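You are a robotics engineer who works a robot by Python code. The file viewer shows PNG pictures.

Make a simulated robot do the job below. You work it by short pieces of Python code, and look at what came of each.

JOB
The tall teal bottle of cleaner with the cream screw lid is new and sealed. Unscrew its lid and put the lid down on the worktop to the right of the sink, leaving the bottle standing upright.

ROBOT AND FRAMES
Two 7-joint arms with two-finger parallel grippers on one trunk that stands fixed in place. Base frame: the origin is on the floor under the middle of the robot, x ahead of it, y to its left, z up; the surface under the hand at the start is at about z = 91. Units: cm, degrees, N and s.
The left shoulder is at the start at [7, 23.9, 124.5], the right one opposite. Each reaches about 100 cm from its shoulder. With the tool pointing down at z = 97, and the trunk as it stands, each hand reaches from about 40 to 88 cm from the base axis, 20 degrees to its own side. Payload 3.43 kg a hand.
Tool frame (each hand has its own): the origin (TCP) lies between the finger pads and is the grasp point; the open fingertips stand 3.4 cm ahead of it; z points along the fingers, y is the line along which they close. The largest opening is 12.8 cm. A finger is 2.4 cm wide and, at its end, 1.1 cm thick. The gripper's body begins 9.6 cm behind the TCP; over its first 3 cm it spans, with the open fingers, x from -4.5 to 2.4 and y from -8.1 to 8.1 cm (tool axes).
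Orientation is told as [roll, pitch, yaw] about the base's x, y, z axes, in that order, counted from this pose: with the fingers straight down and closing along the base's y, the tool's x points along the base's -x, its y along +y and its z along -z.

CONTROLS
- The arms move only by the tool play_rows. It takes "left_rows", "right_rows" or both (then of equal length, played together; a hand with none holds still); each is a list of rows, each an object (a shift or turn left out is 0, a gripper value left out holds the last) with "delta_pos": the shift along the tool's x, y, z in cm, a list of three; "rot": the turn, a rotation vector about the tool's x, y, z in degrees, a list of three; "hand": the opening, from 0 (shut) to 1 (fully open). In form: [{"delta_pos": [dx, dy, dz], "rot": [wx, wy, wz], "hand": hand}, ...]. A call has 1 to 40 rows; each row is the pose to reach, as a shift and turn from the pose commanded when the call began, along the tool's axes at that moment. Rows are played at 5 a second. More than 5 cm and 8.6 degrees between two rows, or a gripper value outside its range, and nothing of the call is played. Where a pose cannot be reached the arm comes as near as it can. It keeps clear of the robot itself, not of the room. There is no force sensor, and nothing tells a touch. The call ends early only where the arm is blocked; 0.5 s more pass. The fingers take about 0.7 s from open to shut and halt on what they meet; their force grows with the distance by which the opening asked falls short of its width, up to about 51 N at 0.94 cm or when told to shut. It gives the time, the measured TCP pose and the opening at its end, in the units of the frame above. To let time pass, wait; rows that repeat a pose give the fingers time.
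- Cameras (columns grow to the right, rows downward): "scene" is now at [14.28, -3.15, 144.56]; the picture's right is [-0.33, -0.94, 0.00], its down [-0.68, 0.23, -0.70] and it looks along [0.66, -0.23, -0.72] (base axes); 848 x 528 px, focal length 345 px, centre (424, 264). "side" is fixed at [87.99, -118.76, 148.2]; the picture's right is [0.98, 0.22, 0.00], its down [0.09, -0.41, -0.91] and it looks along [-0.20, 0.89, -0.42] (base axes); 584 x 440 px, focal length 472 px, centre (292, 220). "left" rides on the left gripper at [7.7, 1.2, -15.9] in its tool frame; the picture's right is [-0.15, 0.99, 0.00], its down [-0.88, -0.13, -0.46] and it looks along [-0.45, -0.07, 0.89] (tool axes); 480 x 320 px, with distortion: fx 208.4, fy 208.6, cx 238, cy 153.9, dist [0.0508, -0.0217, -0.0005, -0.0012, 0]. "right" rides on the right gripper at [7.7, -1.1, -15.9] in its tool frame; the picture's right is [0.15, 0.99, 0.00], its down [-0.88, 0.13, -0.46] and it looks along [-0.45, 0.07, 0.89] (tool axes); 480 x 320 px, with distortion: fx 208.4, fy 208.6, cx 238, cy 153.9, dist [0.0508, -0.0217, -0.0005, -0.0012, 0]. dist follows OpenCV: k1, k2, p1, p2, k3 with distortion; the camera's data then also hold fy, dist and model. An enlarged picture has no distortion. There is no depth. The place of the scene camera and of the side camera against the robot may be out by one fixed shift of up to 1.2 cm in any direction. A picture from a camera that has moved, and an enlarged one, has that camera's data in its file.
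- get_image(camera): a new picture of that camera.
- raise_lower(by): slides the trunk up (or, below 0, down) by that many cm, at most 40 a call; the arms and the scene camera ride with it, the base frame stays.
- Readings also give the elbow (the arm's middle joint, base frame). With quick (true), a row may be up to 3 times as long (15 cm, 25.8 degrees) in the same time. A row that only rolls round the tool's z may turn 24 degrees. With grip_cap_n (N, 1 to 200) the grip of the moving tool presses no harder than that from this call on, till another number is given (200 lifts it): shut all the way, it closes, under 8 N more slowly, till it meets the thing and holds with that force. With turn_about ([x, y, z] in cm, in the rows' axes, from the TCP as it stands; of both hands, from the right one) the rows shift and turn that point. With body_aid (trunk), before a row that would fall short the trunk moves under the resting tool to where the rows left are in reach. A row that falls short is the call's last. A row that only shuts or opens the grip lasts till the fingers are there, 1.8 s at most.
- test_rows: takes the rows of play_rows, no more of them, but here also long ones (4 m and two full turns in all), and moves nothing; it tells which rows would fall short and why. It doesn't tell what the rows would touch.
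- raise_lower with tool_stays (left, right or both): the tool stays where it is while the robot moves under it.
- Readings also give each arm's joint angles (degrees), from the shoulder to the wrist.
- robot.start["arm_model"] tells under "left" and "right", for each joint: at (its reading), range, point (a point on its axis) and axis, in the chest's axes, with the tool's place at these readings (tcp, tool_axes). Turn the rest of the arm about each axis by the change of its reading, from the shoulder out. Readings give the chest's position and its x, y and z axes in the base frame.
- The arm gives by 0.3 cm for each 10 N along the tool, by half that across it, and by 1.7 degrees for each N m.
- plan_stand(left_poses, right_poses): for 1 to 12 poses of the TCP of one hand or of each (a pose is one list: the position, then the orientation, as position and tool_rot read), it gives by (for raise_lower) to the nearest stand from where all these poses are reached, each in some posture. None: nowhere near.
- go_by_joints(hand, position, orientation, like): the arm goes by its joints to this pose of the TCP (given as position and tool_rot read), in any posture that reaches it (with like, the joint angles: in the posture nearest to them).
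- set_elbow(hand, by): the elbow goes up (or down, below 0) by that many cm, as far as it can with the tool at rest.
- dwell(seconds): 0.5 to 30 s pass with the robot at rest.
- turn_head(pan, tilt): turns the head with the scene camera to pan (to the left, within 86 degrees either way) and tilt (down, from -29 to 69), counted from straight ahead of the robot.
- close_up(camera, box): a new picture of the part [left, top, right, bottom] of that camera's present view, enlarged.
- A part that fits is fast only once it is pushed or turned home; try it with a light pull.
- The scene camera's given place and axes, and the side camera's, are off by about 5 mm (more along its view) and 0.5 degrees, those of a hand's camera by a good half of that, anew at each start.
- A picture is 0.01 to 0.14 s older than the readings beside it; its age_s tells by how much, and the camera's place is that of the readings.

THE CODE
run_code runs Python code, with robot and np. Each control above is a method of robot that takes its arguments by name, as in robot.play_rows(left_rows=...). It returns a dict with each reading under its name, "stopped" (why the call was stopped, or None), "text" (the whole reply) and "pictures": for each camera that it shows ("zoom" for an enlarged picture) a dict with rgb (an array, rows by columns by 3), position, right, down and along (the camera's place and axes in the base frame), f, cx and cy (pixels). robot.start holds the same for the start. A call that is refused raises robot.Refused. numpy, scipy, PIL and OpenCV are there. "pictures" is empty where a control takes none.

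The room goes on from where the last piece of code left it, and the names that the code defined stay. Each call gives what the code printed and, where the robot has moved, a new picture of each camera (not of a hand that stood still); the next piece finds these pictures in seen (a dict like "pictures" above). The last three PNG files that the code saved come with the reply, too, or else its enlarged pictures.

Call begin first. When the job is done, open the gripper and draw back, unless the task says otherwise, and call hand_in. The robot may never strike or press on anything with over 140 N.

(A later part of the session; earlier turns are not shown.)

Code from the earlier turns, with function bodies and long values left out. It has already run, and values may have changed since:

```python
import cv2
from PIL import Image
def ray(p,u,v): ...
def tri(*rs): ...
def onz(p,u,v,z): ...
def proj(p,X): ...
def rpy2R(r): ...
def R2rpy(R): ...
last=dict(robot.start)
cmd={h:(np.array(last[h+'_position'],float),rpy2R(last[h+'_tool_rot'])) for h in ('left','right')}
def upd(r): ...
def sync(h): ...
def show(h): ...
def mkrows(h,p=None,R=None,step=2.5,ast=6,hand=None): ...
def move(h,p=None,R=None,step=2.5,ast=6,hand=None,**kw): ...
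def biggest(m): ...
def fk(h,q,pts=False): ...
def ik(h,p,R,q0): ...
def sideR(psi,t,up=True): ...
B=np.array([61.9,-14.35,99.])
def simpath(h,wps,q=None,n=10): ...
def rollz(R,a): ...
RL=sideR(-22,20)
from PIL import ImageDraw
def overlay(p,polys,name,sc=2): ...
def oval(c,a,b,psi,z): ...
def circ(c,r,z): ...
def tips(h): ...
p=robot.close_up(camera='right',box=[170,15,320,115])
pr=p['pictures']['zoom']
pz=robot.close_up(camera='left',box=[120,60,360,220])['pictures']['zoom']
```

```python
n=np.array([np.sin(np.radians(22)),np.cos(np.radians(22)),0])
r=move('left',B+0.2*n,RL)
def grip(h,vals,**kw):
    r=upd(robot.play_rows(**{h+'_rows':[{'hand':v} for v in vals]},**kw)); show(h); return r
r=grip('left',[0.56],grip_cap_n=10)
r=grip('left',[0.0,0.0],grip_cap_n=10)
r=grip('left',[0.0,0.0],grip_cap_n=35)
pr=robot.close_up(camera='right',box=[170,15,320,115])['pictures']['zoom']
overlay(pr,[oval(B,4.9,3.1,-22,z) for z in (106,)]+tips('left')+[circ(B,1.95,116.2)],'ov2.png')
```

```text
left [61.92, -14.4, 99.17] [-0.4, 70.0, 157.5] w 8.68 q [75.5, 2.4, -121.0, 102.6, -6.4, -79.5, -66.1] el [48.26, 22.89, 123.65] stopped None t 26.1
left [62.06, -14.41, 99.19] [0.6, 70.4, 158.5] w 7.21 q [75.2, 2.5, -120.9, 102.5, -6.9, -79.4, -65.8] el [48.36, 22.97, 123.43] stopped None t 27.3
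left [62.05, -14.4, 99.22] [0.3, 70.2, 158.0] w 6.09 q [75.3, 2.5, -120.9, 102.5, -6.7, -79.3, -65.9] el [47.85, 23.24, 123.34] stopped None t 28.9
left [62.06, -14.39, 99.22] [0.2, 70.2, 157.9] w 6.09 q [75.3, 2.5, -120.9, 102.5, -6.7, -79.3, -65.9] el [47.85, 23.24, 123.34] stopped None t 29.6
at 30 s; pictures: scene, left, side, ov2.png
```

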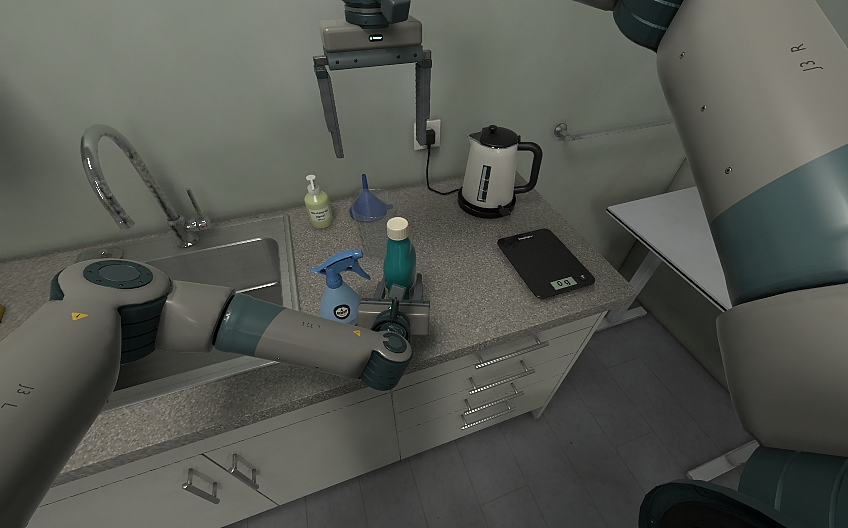

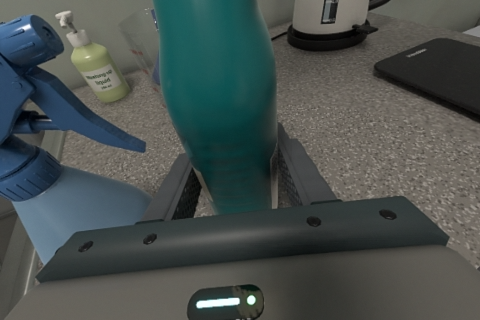

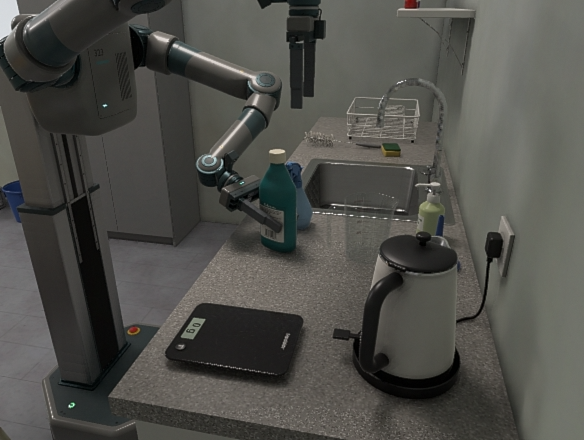

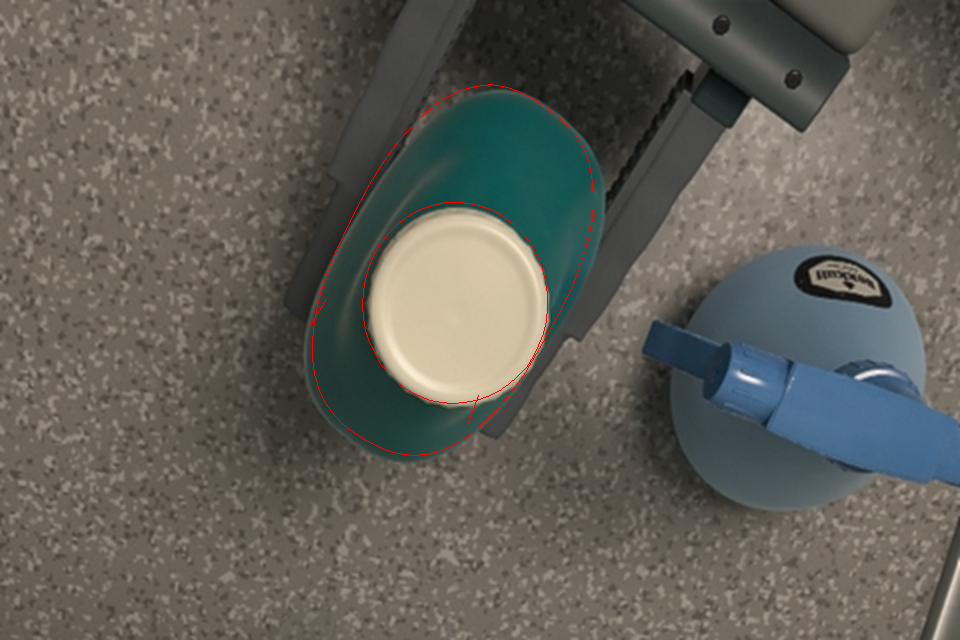

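```python
L=np.array([62.0,-14.27])
r=move('right',[*L,122],rpy2R([0,0,0]),step=1.5,hand=0.6)
def roll(h,ang,st=15,dz=0.,hand=None,**kw):
    n_=int(np.ceil(abs(ang)/st)); rows=[{'rot':[0,0,ang*i/n_],'delta_pos':[0,0,dz*i/n_]} for i in range(1,n_+1)]
    if hand is not None:
        for r_ in rows: r_['hand']=hand
    r=upd(robot.play_rows(**{h+'_rows':rows},**kw))
    p0,Ra=cmd[h]
    if r['stopped']: print(r['text']); sync(h)
    else: cmd[h]=(p0+Ra[:,2]*dz,rollz(Ra,ang))
    show(h); return r
def lidpic(z=116.2,w=45):
    p=robot.get_image(camera='right')['pictures']['right']
    u,v=proj(p,[*L,z])
    return robot.close_up(camera='right',box=[int(u-w*1.5),int(v-w),int(u+w*1.5),int(v+w)])['pictures']['zoom']
LP=[lidpic()]
for k in range(3):
    r=roll('right',90)
    if r['stopped']: break
    LP.append(lidpic())
ims=[]
for p in LP:
    overlay(p,[circ(L,1.95,116.0),circ(L,1.95,113.5)]+tips('right')[:0],'t.png',1); ims.append(np.array(Image.open('t.png')))
Image.fromarray(np.vstack([np.hstack(ims[:2]),np.hstack(ims[2:])])).save('ov.png')
import os; os.remove('t.png')
```

```text
right [62.02, -14.26, 122.02] [0.2, 0.1, 0.0] w 7.67 q [110.8, 30.1, -105.8, 96.6, -72.7, 83.1, -116.9] el [43.46, -42.79, 148.92] stopped None t 32.4
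right [61.85, -14.44, 122.12] [-0.3, 0.0, -90.4] w 7.67 q [117.0, 28.1, -115.0, 96.7, -67.3, 77.0, -29.0] el [42.69, -41.55, 152.6] stopped None t 34.3
right [62.01, -14.32, 122.14] [0.1, -0.1, 179.8] w 7.67 q [123.3, 24.8, -125.4, 96.7, -60.8, 69.4, 57.1] el [41.43, -39.44, 156.38] stopped None t 36.1
right [61.99, -14.13, 122.07] [0.1, 0.0, 89.6] w 7.67 q [125.7, 23.1, -129.6, 96.7, -57.6, 66.1, 145.4] el [41.2, -38.38, 158.06] stopped None t 37.8
at 38 s; pictures: scene, right, side, ov.png
```

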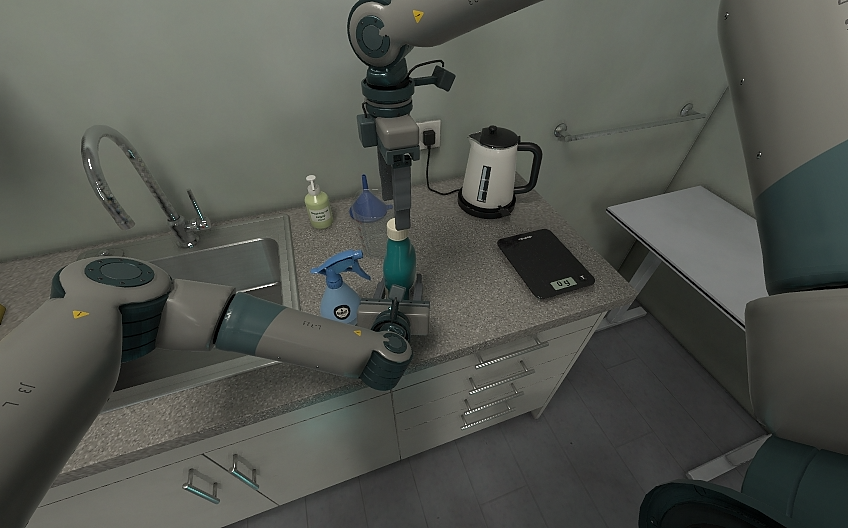

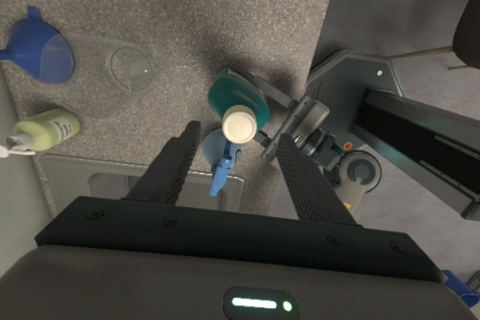

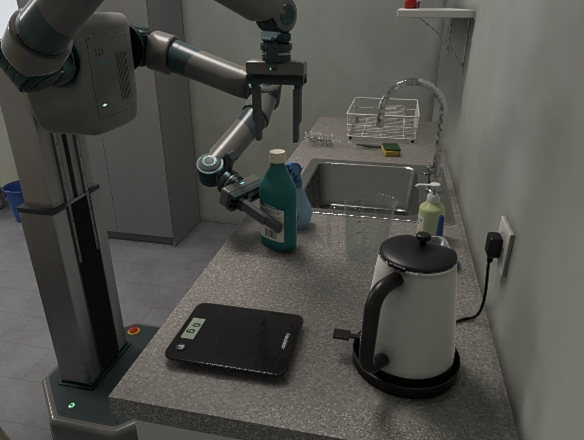

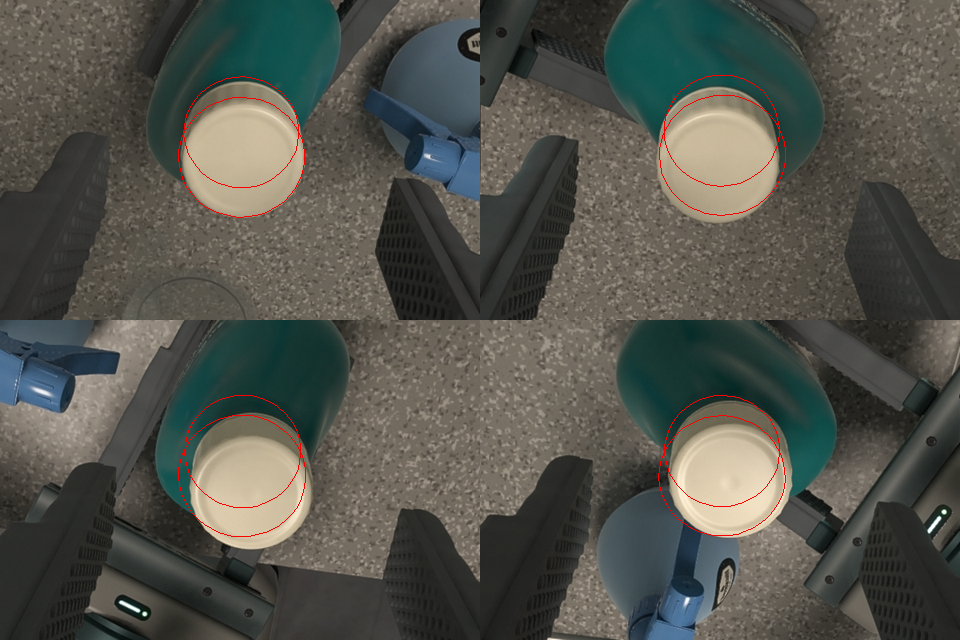

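```python
uv=[(242,160),(239,164),(252,171.5),(250,159.5)]
P=np.array([onz(p,u,v,116.1) for p,(u,v) in zip(LP,uv)]); print(P,P.mean(0))
print(tri(*[ray(p,u,v) for p,(u,v) in zip(LP,uv)]))
ps=robot.close_up(camera='side',box=[237,115,317,175])['pictures']['zoom']
overlay(ps,[circ(L,1.9,116.2),circ(L,1.9,113.4)]+tips('right'),'ov.png',2)
```

```text
[[ 61.99 -14.25 116.1 ]
 [ 61.94 -14.47 116.1 ]
 [ 61.64 -14.64 116.1 ]
 [ 61.73 -14.28 116.1 ]] [ 61.825 -14.41  116.1  ]
(array([ 61.83, -14.41, 116.53]), [0.14, 0.12, 0.2, 0.07])
at 38 s; pictures: ov.png
```

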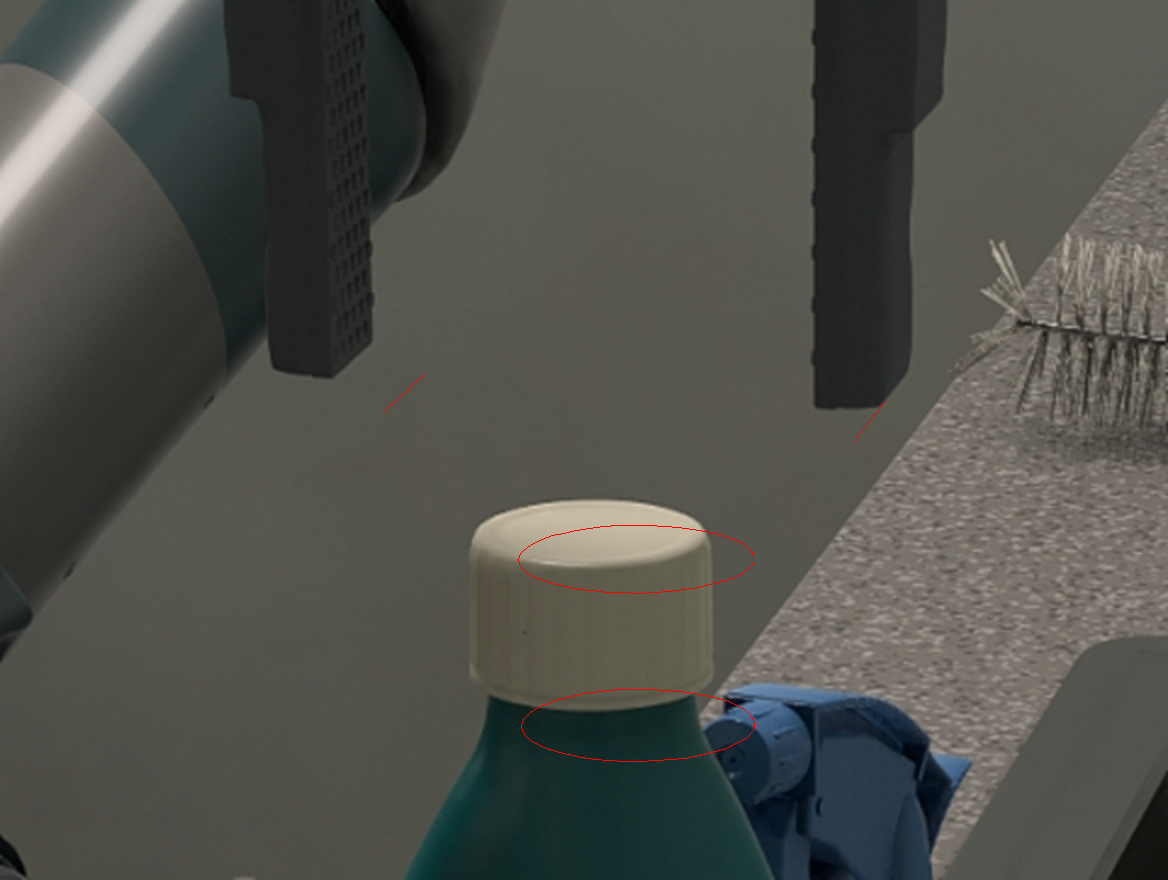

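```python
L=np.array([61.86,-14.40])
r=roll('right',15)
r=move('right',[*L,117.45],step=0.8,hand=0.5)
ps=robot.close_up(camera='side',box=[237,125,317,185])['pictures']['zoom']
r=grip('right',[0.38],grip_cap_n=10)
r=grip('right',[0,0],grip_cap_n=10)
r=grip('right',[0,0],grip_cap_n=45)
show('left')
ps=robot.close_up(camera='side',box=[237,125,317,185])['pictures']['zoom']
pr0=robot.close_up(camera='right',box=[165,100,315,200])['pictures']['zoom']
```

```text
right [61.94, -14.3, 122.08] [0.0, 0.0, 74.7] w 7.67 q [127.2, 21.9, -132.1, 96.8, -55.6, 64.5, 159.1] el [40.82, -37.62, 158.9] stopped None t 38.5
right [61.78, -14.41, 117.51] [0.2, 0.2, 74.8] w 6.4 q [123.9, 21.6, -134.0, 98.4, -58.8, 60.1, 161.1] el [42.04, -37.35, 156.65] stopped None t 40.0
right [61.83, -14.5, 117.6] [-0.1, 0.2, 74.8] w 4.92 q [123.9, 21.6, -134.0, 98.5, -59.0, 59.9, 161.2] el [42.04, -37.35, 156.65] stopped None t 41.2
right [61.83, -14.52, 117.62] [-0.2, 0.1, 74.8] w 3.87 q [123.9, 21.6, -134.0, 98.5, -59.0, 59.9, 161.2] el [41.64, -37.33, 157.08] stopped None t 42.6
right [61.82, -14.55, 117.62] [-0.1, 0.1, 74.7] w 3.81 q [124.0, 21.7, -134.0, 98.6, -59.0, 59.8, 161.2] el [42.04, -37.6, 156.97] stopped None t 43.1
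left [61.92, -14.41, 99.22] [0.0, 70.2, 157.9] w 6.09 q [75.7, 2.2, -121.5, 102.4, -6.5, -79.4, -65.3] el [48.06, 22.9, 123.64] stopped None t 43.1
at 43 s; pictures: scene, right, side, 057_zoom.png, 061_zoom.png, 062_zoom.png
```

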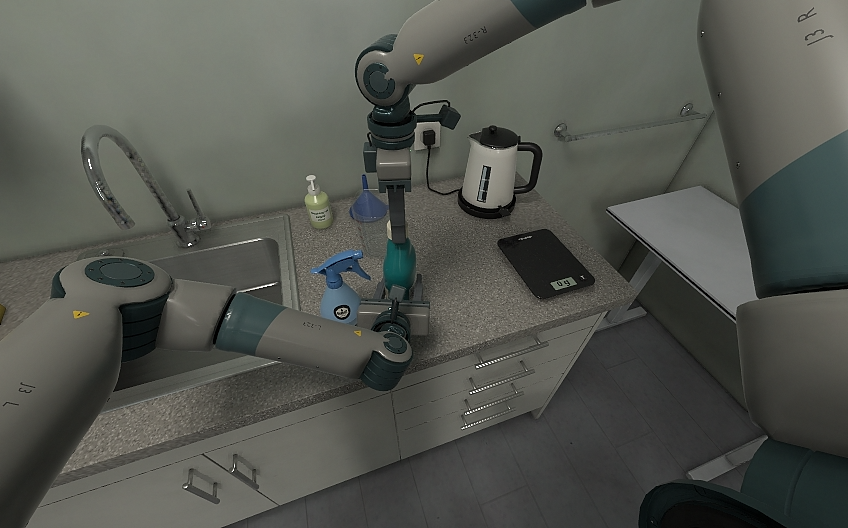

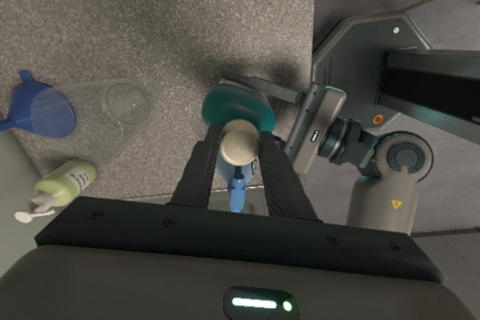

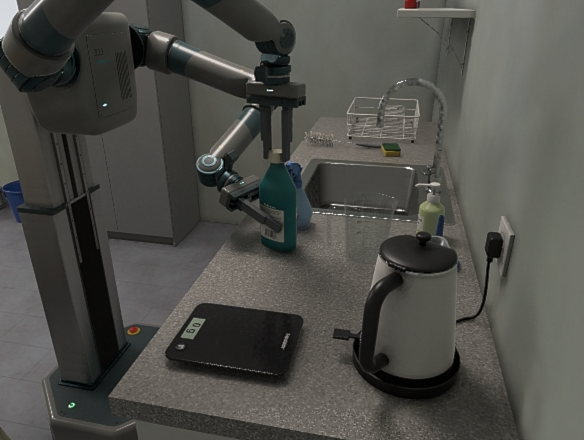

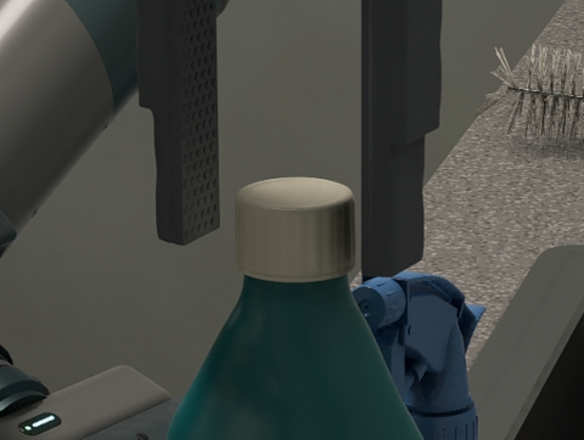

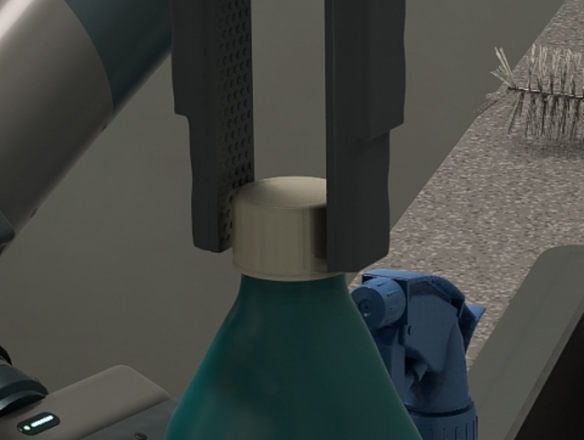

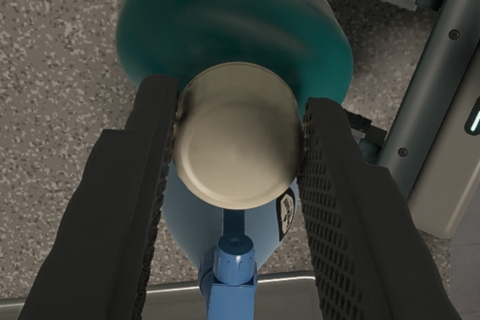

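```python
r=roll('right',-40,st=4,dz=-0.03)
show('left')
ps=robot.close_up(camera='side',box=[237,125,317,185])['pictures']['zoom']
pr1=robot.close_up(camera='right',box=[165,100,315,200])['pictures']['zoom']
```

```text
right [61.79, -14.46, 117.66] [0.2, 0.5, 114.9] w 3.81 q [118.0, 25.8, -123.8, 98.4, -66.9, 67.9, 125.7] el [43.03, -40.02, 153.23] stopped None t 45.5
left [61.88, -14.4, 99.23] [0.3, 70.3, 158.4] w 6.09 q [75.5, 2.2, -121.5, 102.4, -6.6, -79.7, -65.2] el [48.06, 22.69, 123.56] stopped None t 45.5
at 46 s; pictures: scene, right, side, 065_zoom.png, 066_zoom.png
```

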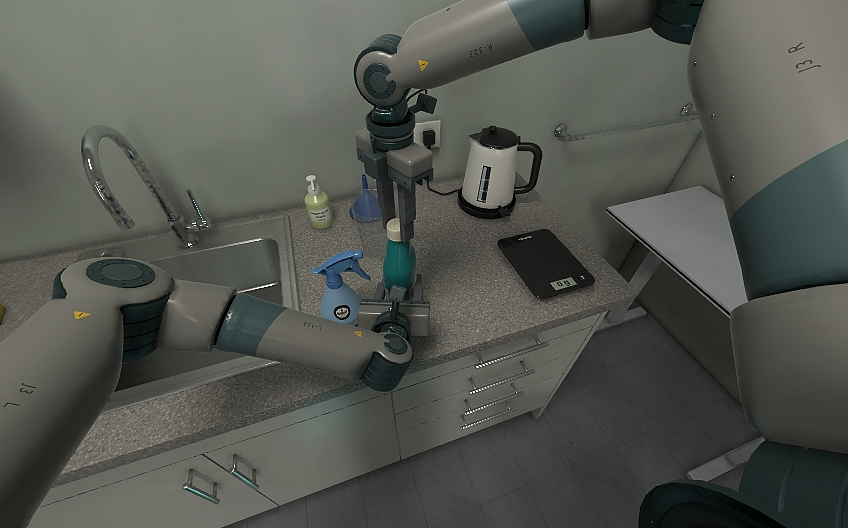

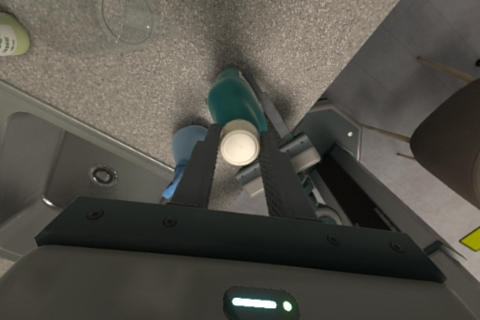

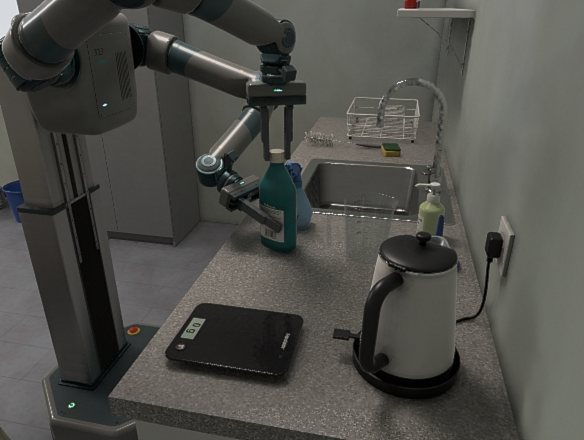

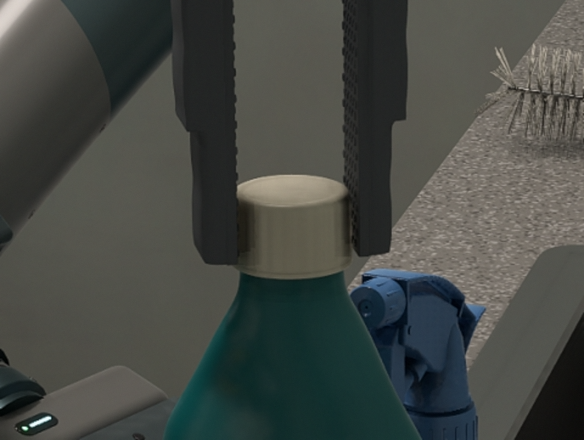

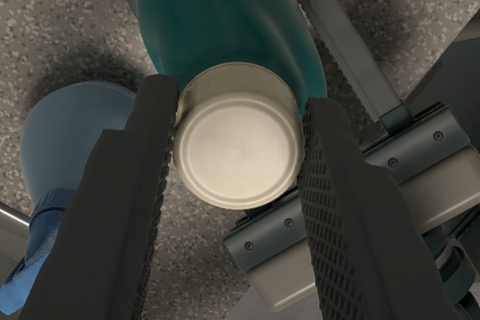

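```python
r=roll('right',-120,st=7,dz=-0.13)
show('left')
ps=robot.close_up(camera='side',box=[237,125,317,185])['pictures']['zoom']
pr2=robot.close_up(camera='right',box=[165,100,315,200])['pictures']['zoom']
```

```text
right [61.89, -14.42, 117.68] [0.3, 0.2, -125.0] w 3.81 q [109.1, 30.1, -109.8, 98.8, -75.4, 77.8, 9.3] el [43.81, -42.81, 147.99] stopped None t 49.6
left [61.95, -14.54, 99.26] [-1.1, 70.1, 156.9] w 6.09 q [75.5, 1.9, -121.6, 102.2, -6.4, -79.7, -65.5] el [48.14, 22.66, 123.98] stopped None t 49.6
at 50 s; pictures: scene, right, side, 069_zoom.png, 070_zoom.png
```

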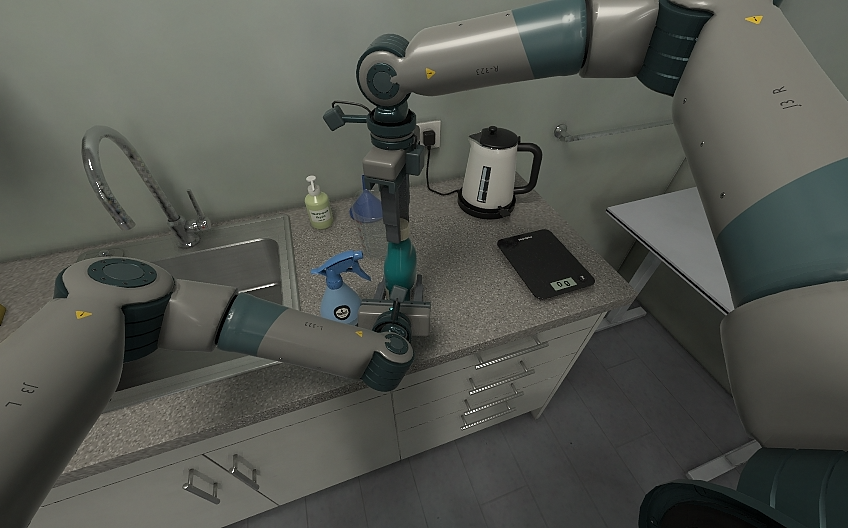

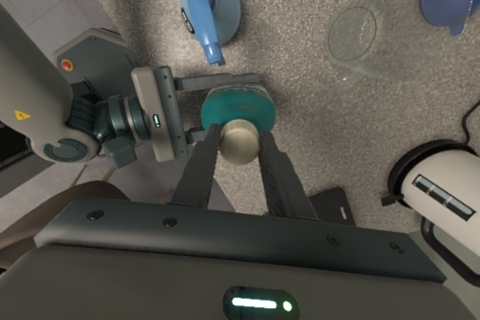

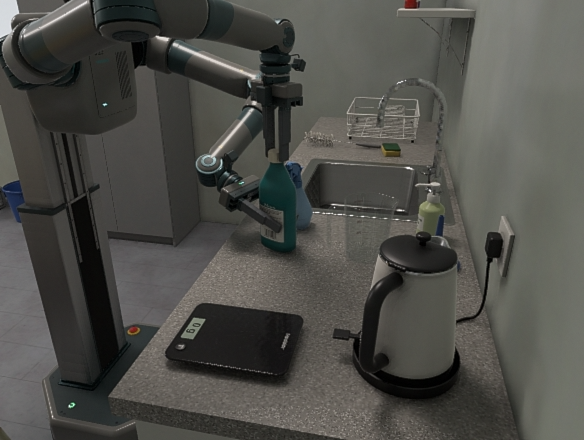

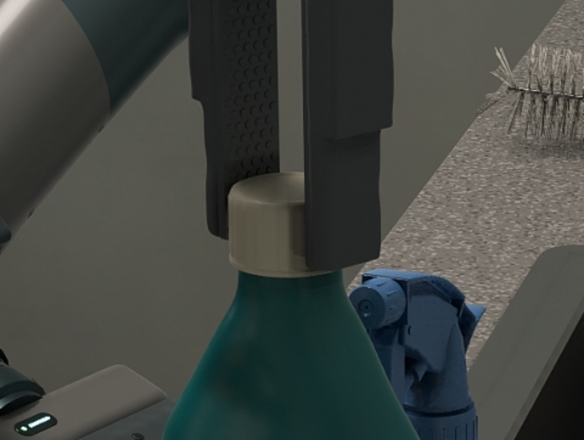

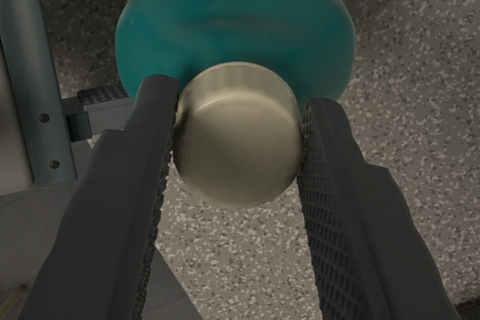

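```python
r=roll('right',-160,st=8,dz=-0.2)
show('left')
ps=robot.close_up(camera='side',box=[237,125,317,185])['pictures']['zoom']
pr3=robot.close_up(camera='right',box=[165,100,315,200])['pictures']['zoom']
```

```text
right [61.73, -14.45, 117.89] [-0.2, -0.2, 35.3] w 3.81 q [102.4, 31.6, -99.3, 98.6, -80.4, 85.6, -149.3] el [44.17, -43.76, 143.81] stopped None t 54.0
left [62.03, -14.57, 99.25] [0.2, 70.0, 158.2] w 6.09 q [75.6, 2.2, -121.4, 102.3, -6.3, -79.4, -65.3] el [48.35, 22.42, 123.61] stopped None t 54.0
at 54 s; pictures: scene, right, side, 073_zoom.png, 074_zoom.png
```

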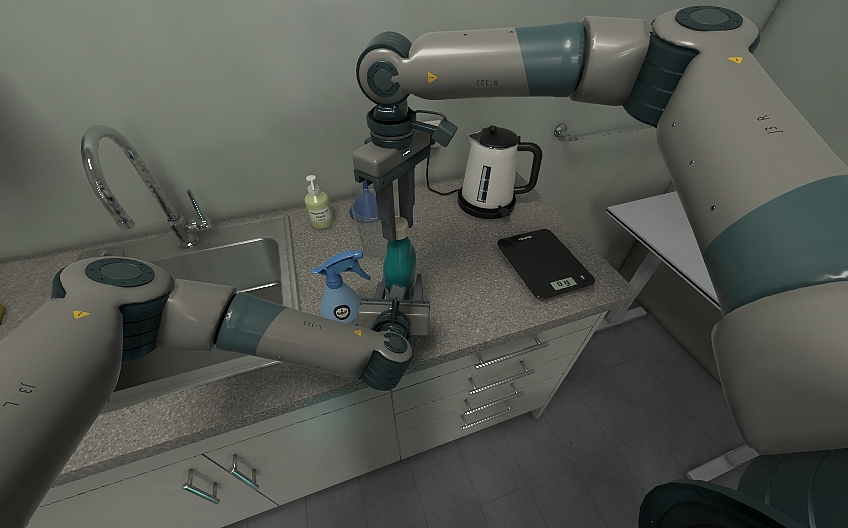

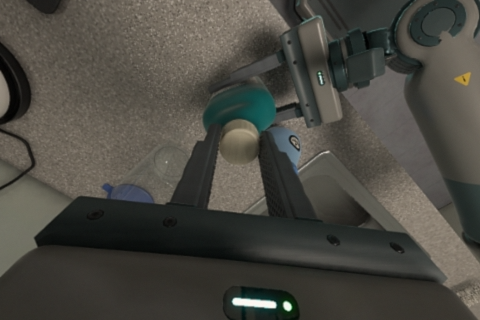

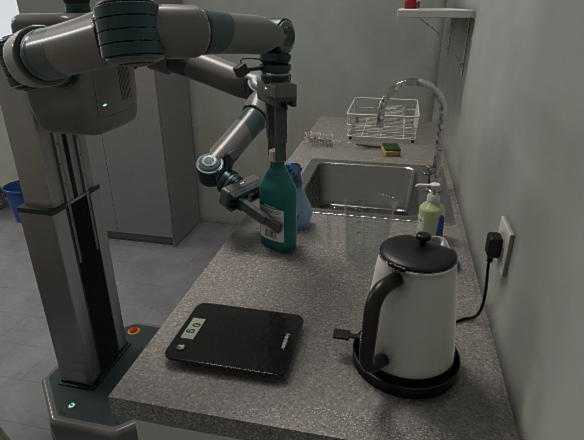

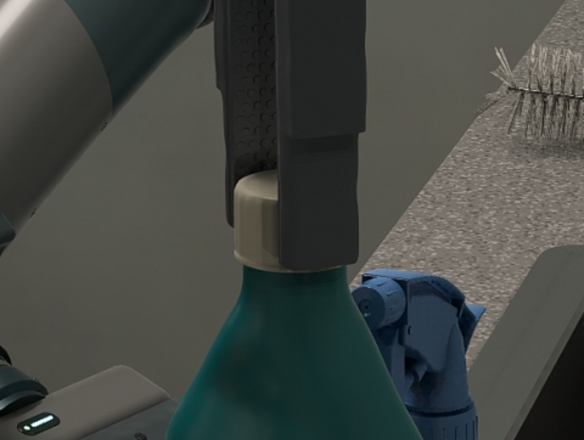

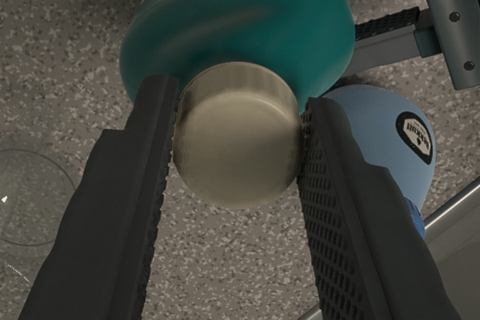

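```python
def sidez(): return robot.close_up(camera='side',box=[237,135,317,195])['pictures']['zoom']['rgb']
def basez(): return robot.close_up(camera='side',box=[237,200,317,260])['pictures']['zoom']['rgb']
A0,B0=sidez(),basez()
p0,Ra=cmd['right']
r=move('right',p0+[0,0,0.45],step=0.15,grip_cap_n=15)
show('left')
A1,B1=sidez(),basez()
Image.fromarray(np.vstack([np.hstack([A0,A1]),np.hstack([B0,B1])])).save('ov.png')
```

```text
right [61.91, -14.36, 118.42] [-0.1, -0.2, 35.3] w 3.84 q [102.7, 31.6, -99.1, 98.5, -80.0, 86.0, -149.5] el [43.99, -43.57, 144.07] stopped None t 55.2
left [62.03, -14.57, 99.25] [0.2, 70.0, 158.2] w 6.09 q [75.6, 2.2, -121.4, 102.4, -6.3, -79.4, -65.3] el [48.35, 22.42, 123.61] stopped None t 55.2
at 55 s; pictures: scene, right, side, ov.png
```

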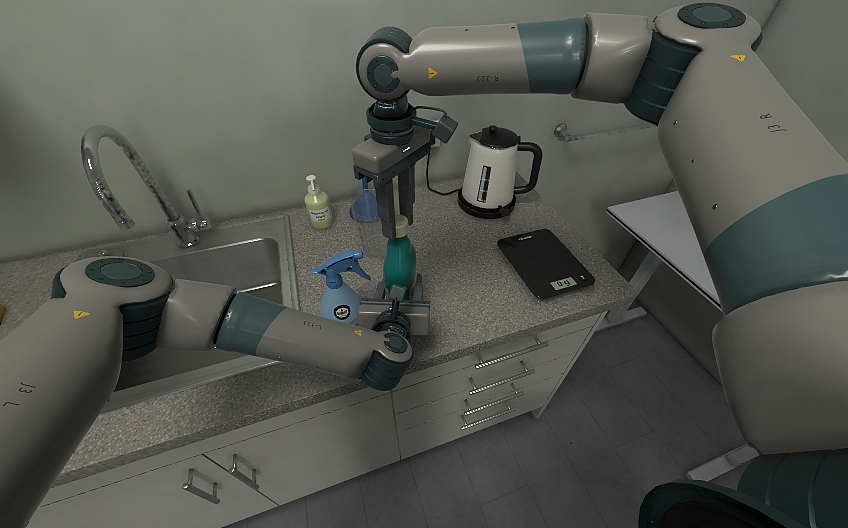

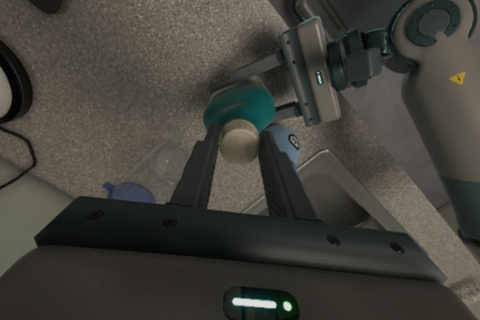

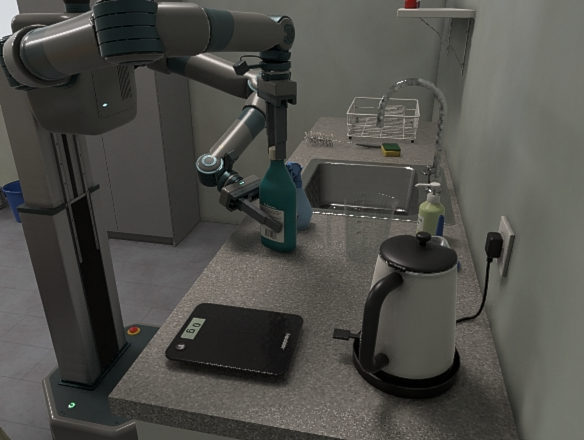

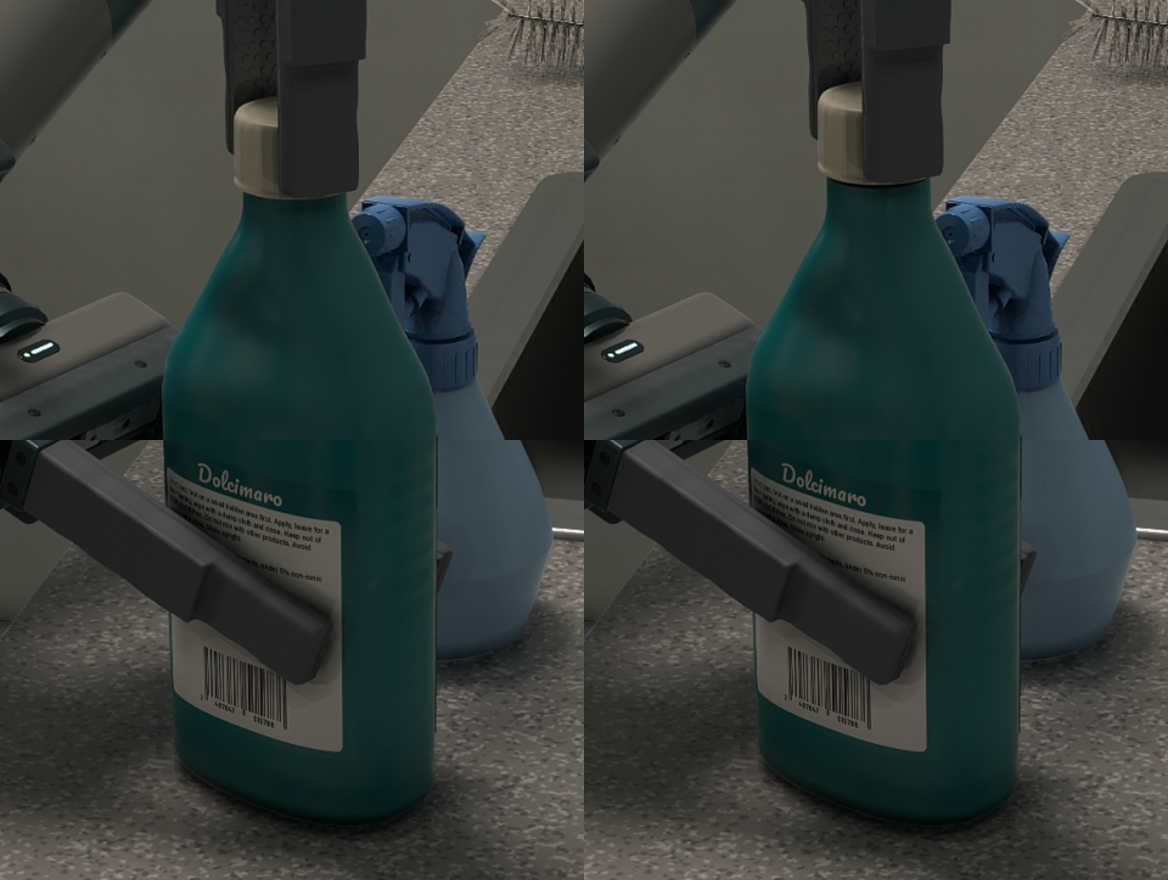

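```python
p0,Ra=cmd['right']
r=move('right',p0+[0,0,1.5],step=0.25)
show('left')
if abs(last['left_position'][2]-99.25)<0.2:
    r=move('right',p0+[0,0,6],step=0.7)
ps=robot.close_up(camera='side',box=[237,120,317,180])
```

```text
right [61.84, -14.42, 119.84] [-0.1, -0.2, 35.3] w 3.84 q [103.8, 31.5, -98.3, 98.0, -78.9, 87.2, -149.8] el [44.13, -43.97, 144.45] stopped None t 56.8
left [62.03, -14.57, 99.25] [0.2, 70.0, 158.2] w 6.09 q [75.6, 2.2, -121.4, 102.4, -6.3, -79.4, -65.3] el [48.35, 22.42, 123.61] stopped None t 56.8
right [61.79, -14.42, 124.37] [-0.2, -0.2, 35.3] w 3.84 q [106.8, 31.3, -96.0, 96.5, -75.8, 91.0, -150.5] el [43.88, -43.19, 146.66] stopped None t 58.6
at 59 s; pictures: scene, right, side, 084_zoom.png
```

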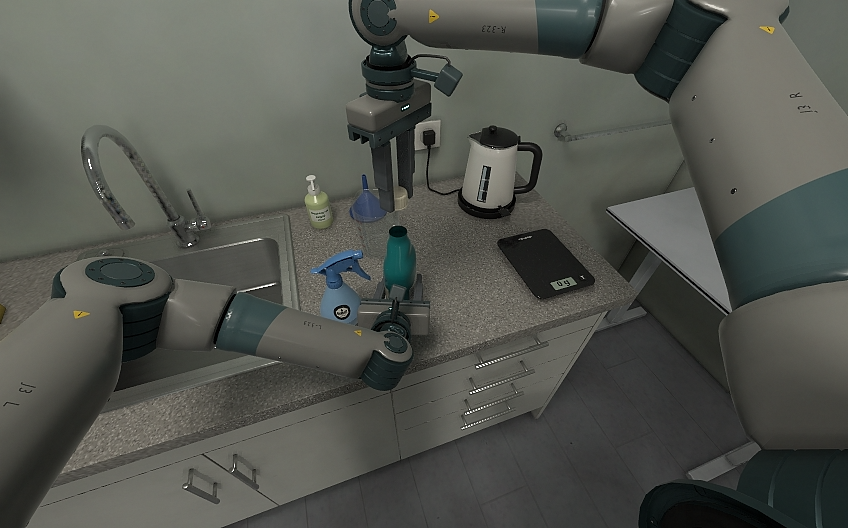

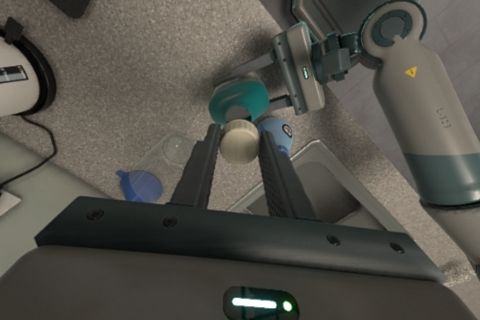

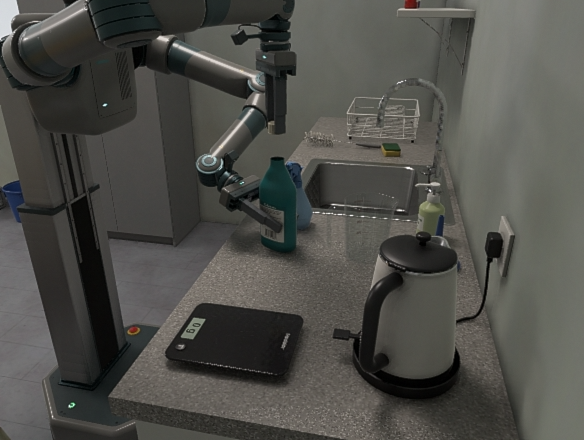

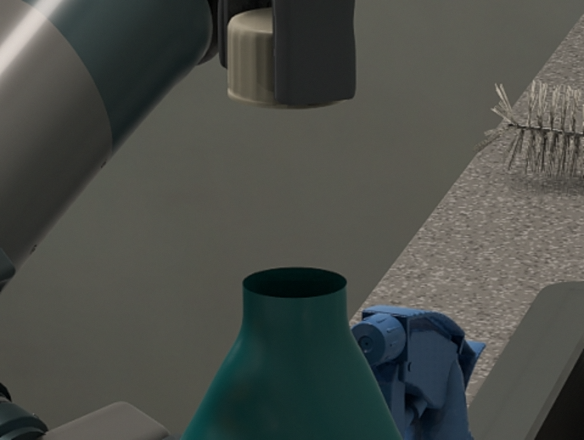

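```python
Rp=rpy2R([0,0,0])
r=move('right',[63,-33,124],Rp,step=2,ast=5)
pa=robot.get_image(camera='right')['pictures']['right']
rows,_,_=mkrows('right',[63,-33,94.5],Rp); print(robot.test_rows(right_rows=rows)['text'])
r=move('right',[63,-33,112],Rp,step=2)
pb=robot.get_image(camera='right')['pictures']['right']
```

```text
right [63.09, -33.0, 124.12] [-0.3, -0.1, 0.0] w 3.84 q [108.9, 48.6, -100.1, 93.9, -77.8, 93.4, -135.4] el [36.02, -53.9, 145.47] stopped None t 61.1
every row is in reach
right [62.89, -33.2, 112.06] [-0.4, -0.1, 0.0] w 3.84 q [99.6, 49.7, -104.4, 97.2, -85.2, 82.3, -133.5] el [36.5, -54.47, 140.17] stopped None t 62.7
at 63 s; pictures: scene, right, side
```

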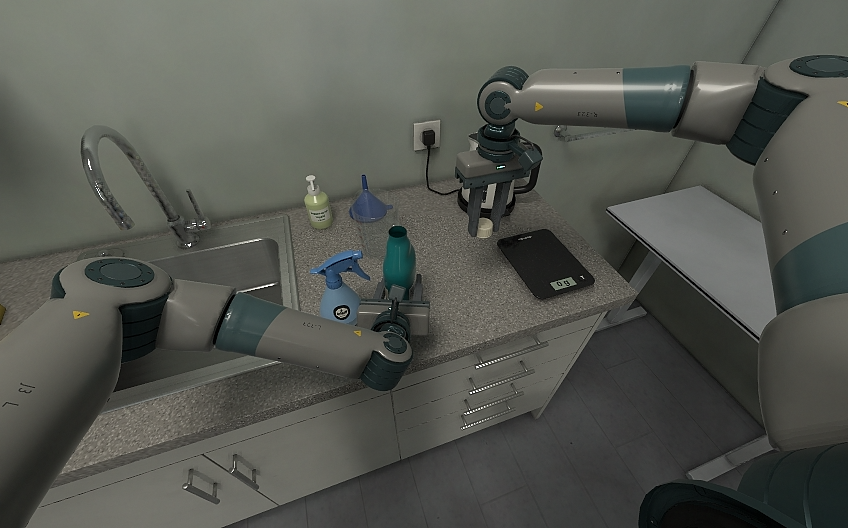

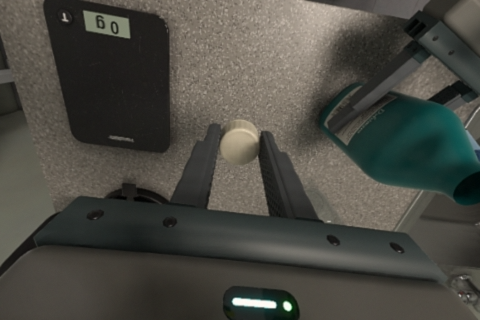

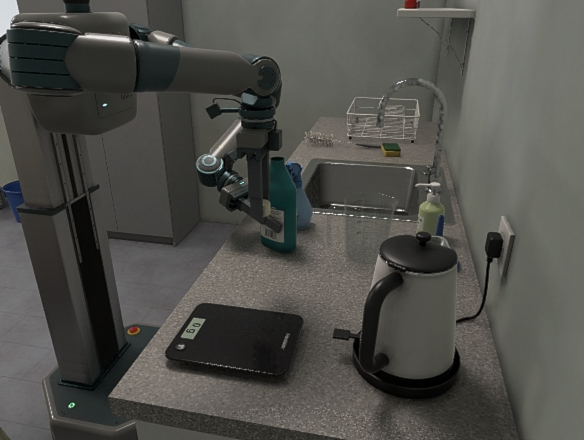

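```python
r=move('right',[66,-33,101],Rp,step=2)
pa=robot.close_up(camera='right',box=[150,0,330,120])['pictures']['zoom']
r=move('right',[60,-33,101],Rp,step=1.5)
pb=robot.close_up(camera='right',box=[150,0,330,120])['pictures']['zoom']
sf=cv2.SIFT_create()
ka,da=sf.detectAndCompute(cv2.cvtColor(pa['rgb'],cv2.COLOR_RGB2GRAY),None)
kb,db=sf.detectAndCompute(cv2.cvtColor(pb['rgb'],cv2.COLOR_RGB2GRAY),None)
ms=[m for m,n_ in cv2.BFMatcher().knnMatch(da,db,k=2) if m.distance<0.7*n_.distance]
X=[tri(ray(pa,*ka[m.queryIdx].pt),ray(pb,*kb[m.trainIdx].pt)) for m in ms if np.hypot(*(np.array(ka[m.queryIdx].pt)-kb[m.trainIdx].pt))>20]
X=np.array([x for x,e in X if e[0]<0.3]); print(len(X),np.percentile(X[:,2],[10,50,90]))
```

```text
right [65.91, -33.12, 101.2] [-0.4, -0.1, 0.0] w 3.84 q [89.4, 45.2, -106.6, 87.9, -90.3, 73.0, -137.1] el [39.43, -51.85, 135.08] stopped None t 64.5
right [59.83, -33.18, 101.24] [-0.2, 0.2, 0.0] w 3.84 q [89.7, 51.1, -107.2, 100.5, -93.6, 73.0, -130.0] el [36.66, -55.5, 135.16] stopped None t 65.8
387 [90.08 90.11 90.14]
at 66 s; pictures: scene, right, side, 093_zoom.png, 095_zoom.png
```

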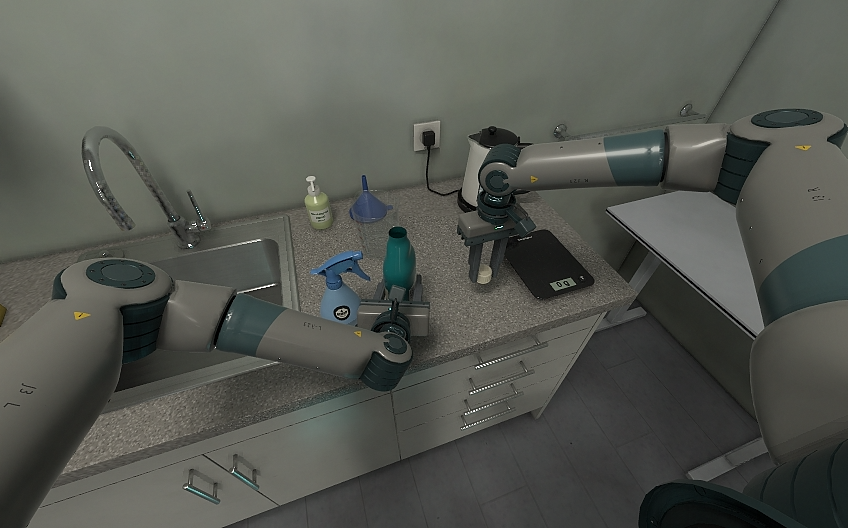

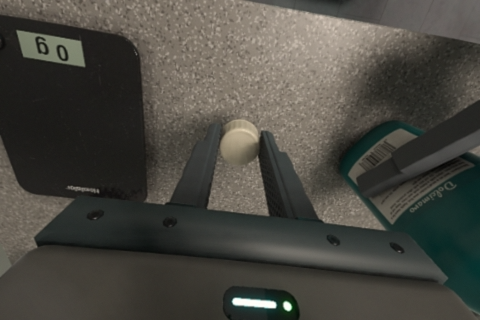

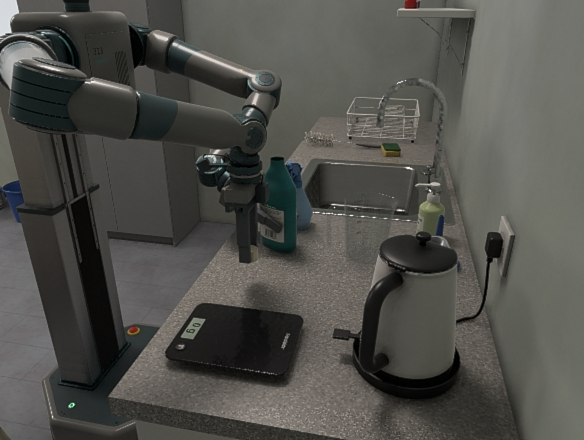

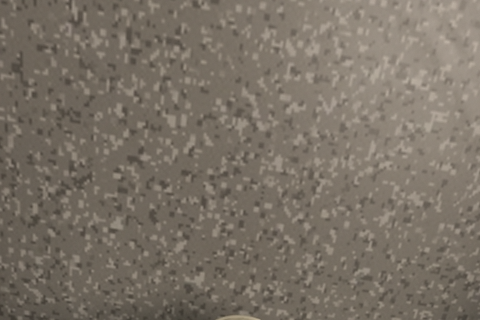

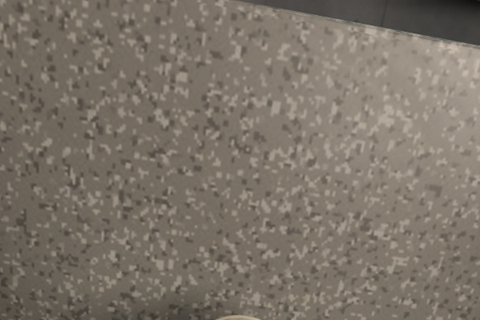

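```python
r=move('right',[62,-33,97],Rp,step=1.5)
r=move('right',[62,-33,95.3],Rp,step=0.4)
s=robot.get_image(camera='side')['pictures']['side']
u,v=proj(s,[62,-33,92]); bx=[int(u-42),int(v-33),int(u+38),int(v+27)]
S0=robot.close_up(camera='side',box=bx)['pictures']['zoom']
s=robot.get_image(camera='scene')['pictures']['scene']
u,v=proj(s,[62,-33,92]); bs=[int(u-56),int(v-35),int(u+56),int(v+35)]
C0=robot.close_up(camera='scene',box=bs)['pictures']['zoom']
H0=robot.close_up(camera='right',box=[165,80,315,180])['pictures']['zoom']
```

```text
right [61.94, -33.12, 97.2] [-0.3, 0.0, 0.0] w 3.84 q [88.1, 48.0, -109.9, 94.8, -93.6, 69.0, -132.2] el [37.88, -53.96, 133.48] stopped None t 66.9
right [61.95, -33.19, 95.38] [-0.3, 0.0, -0.1] w 3.84 q [86.4, 47.5, -110.0, 93.7, -94.6, 67.6, -132.3] el [37.99, -53.46, 132.63] stopped None t 68.4
at 68 s; pictures: scene, right, side, 100_zoom.png, 102_zoom.png, 103_zoom.png
```

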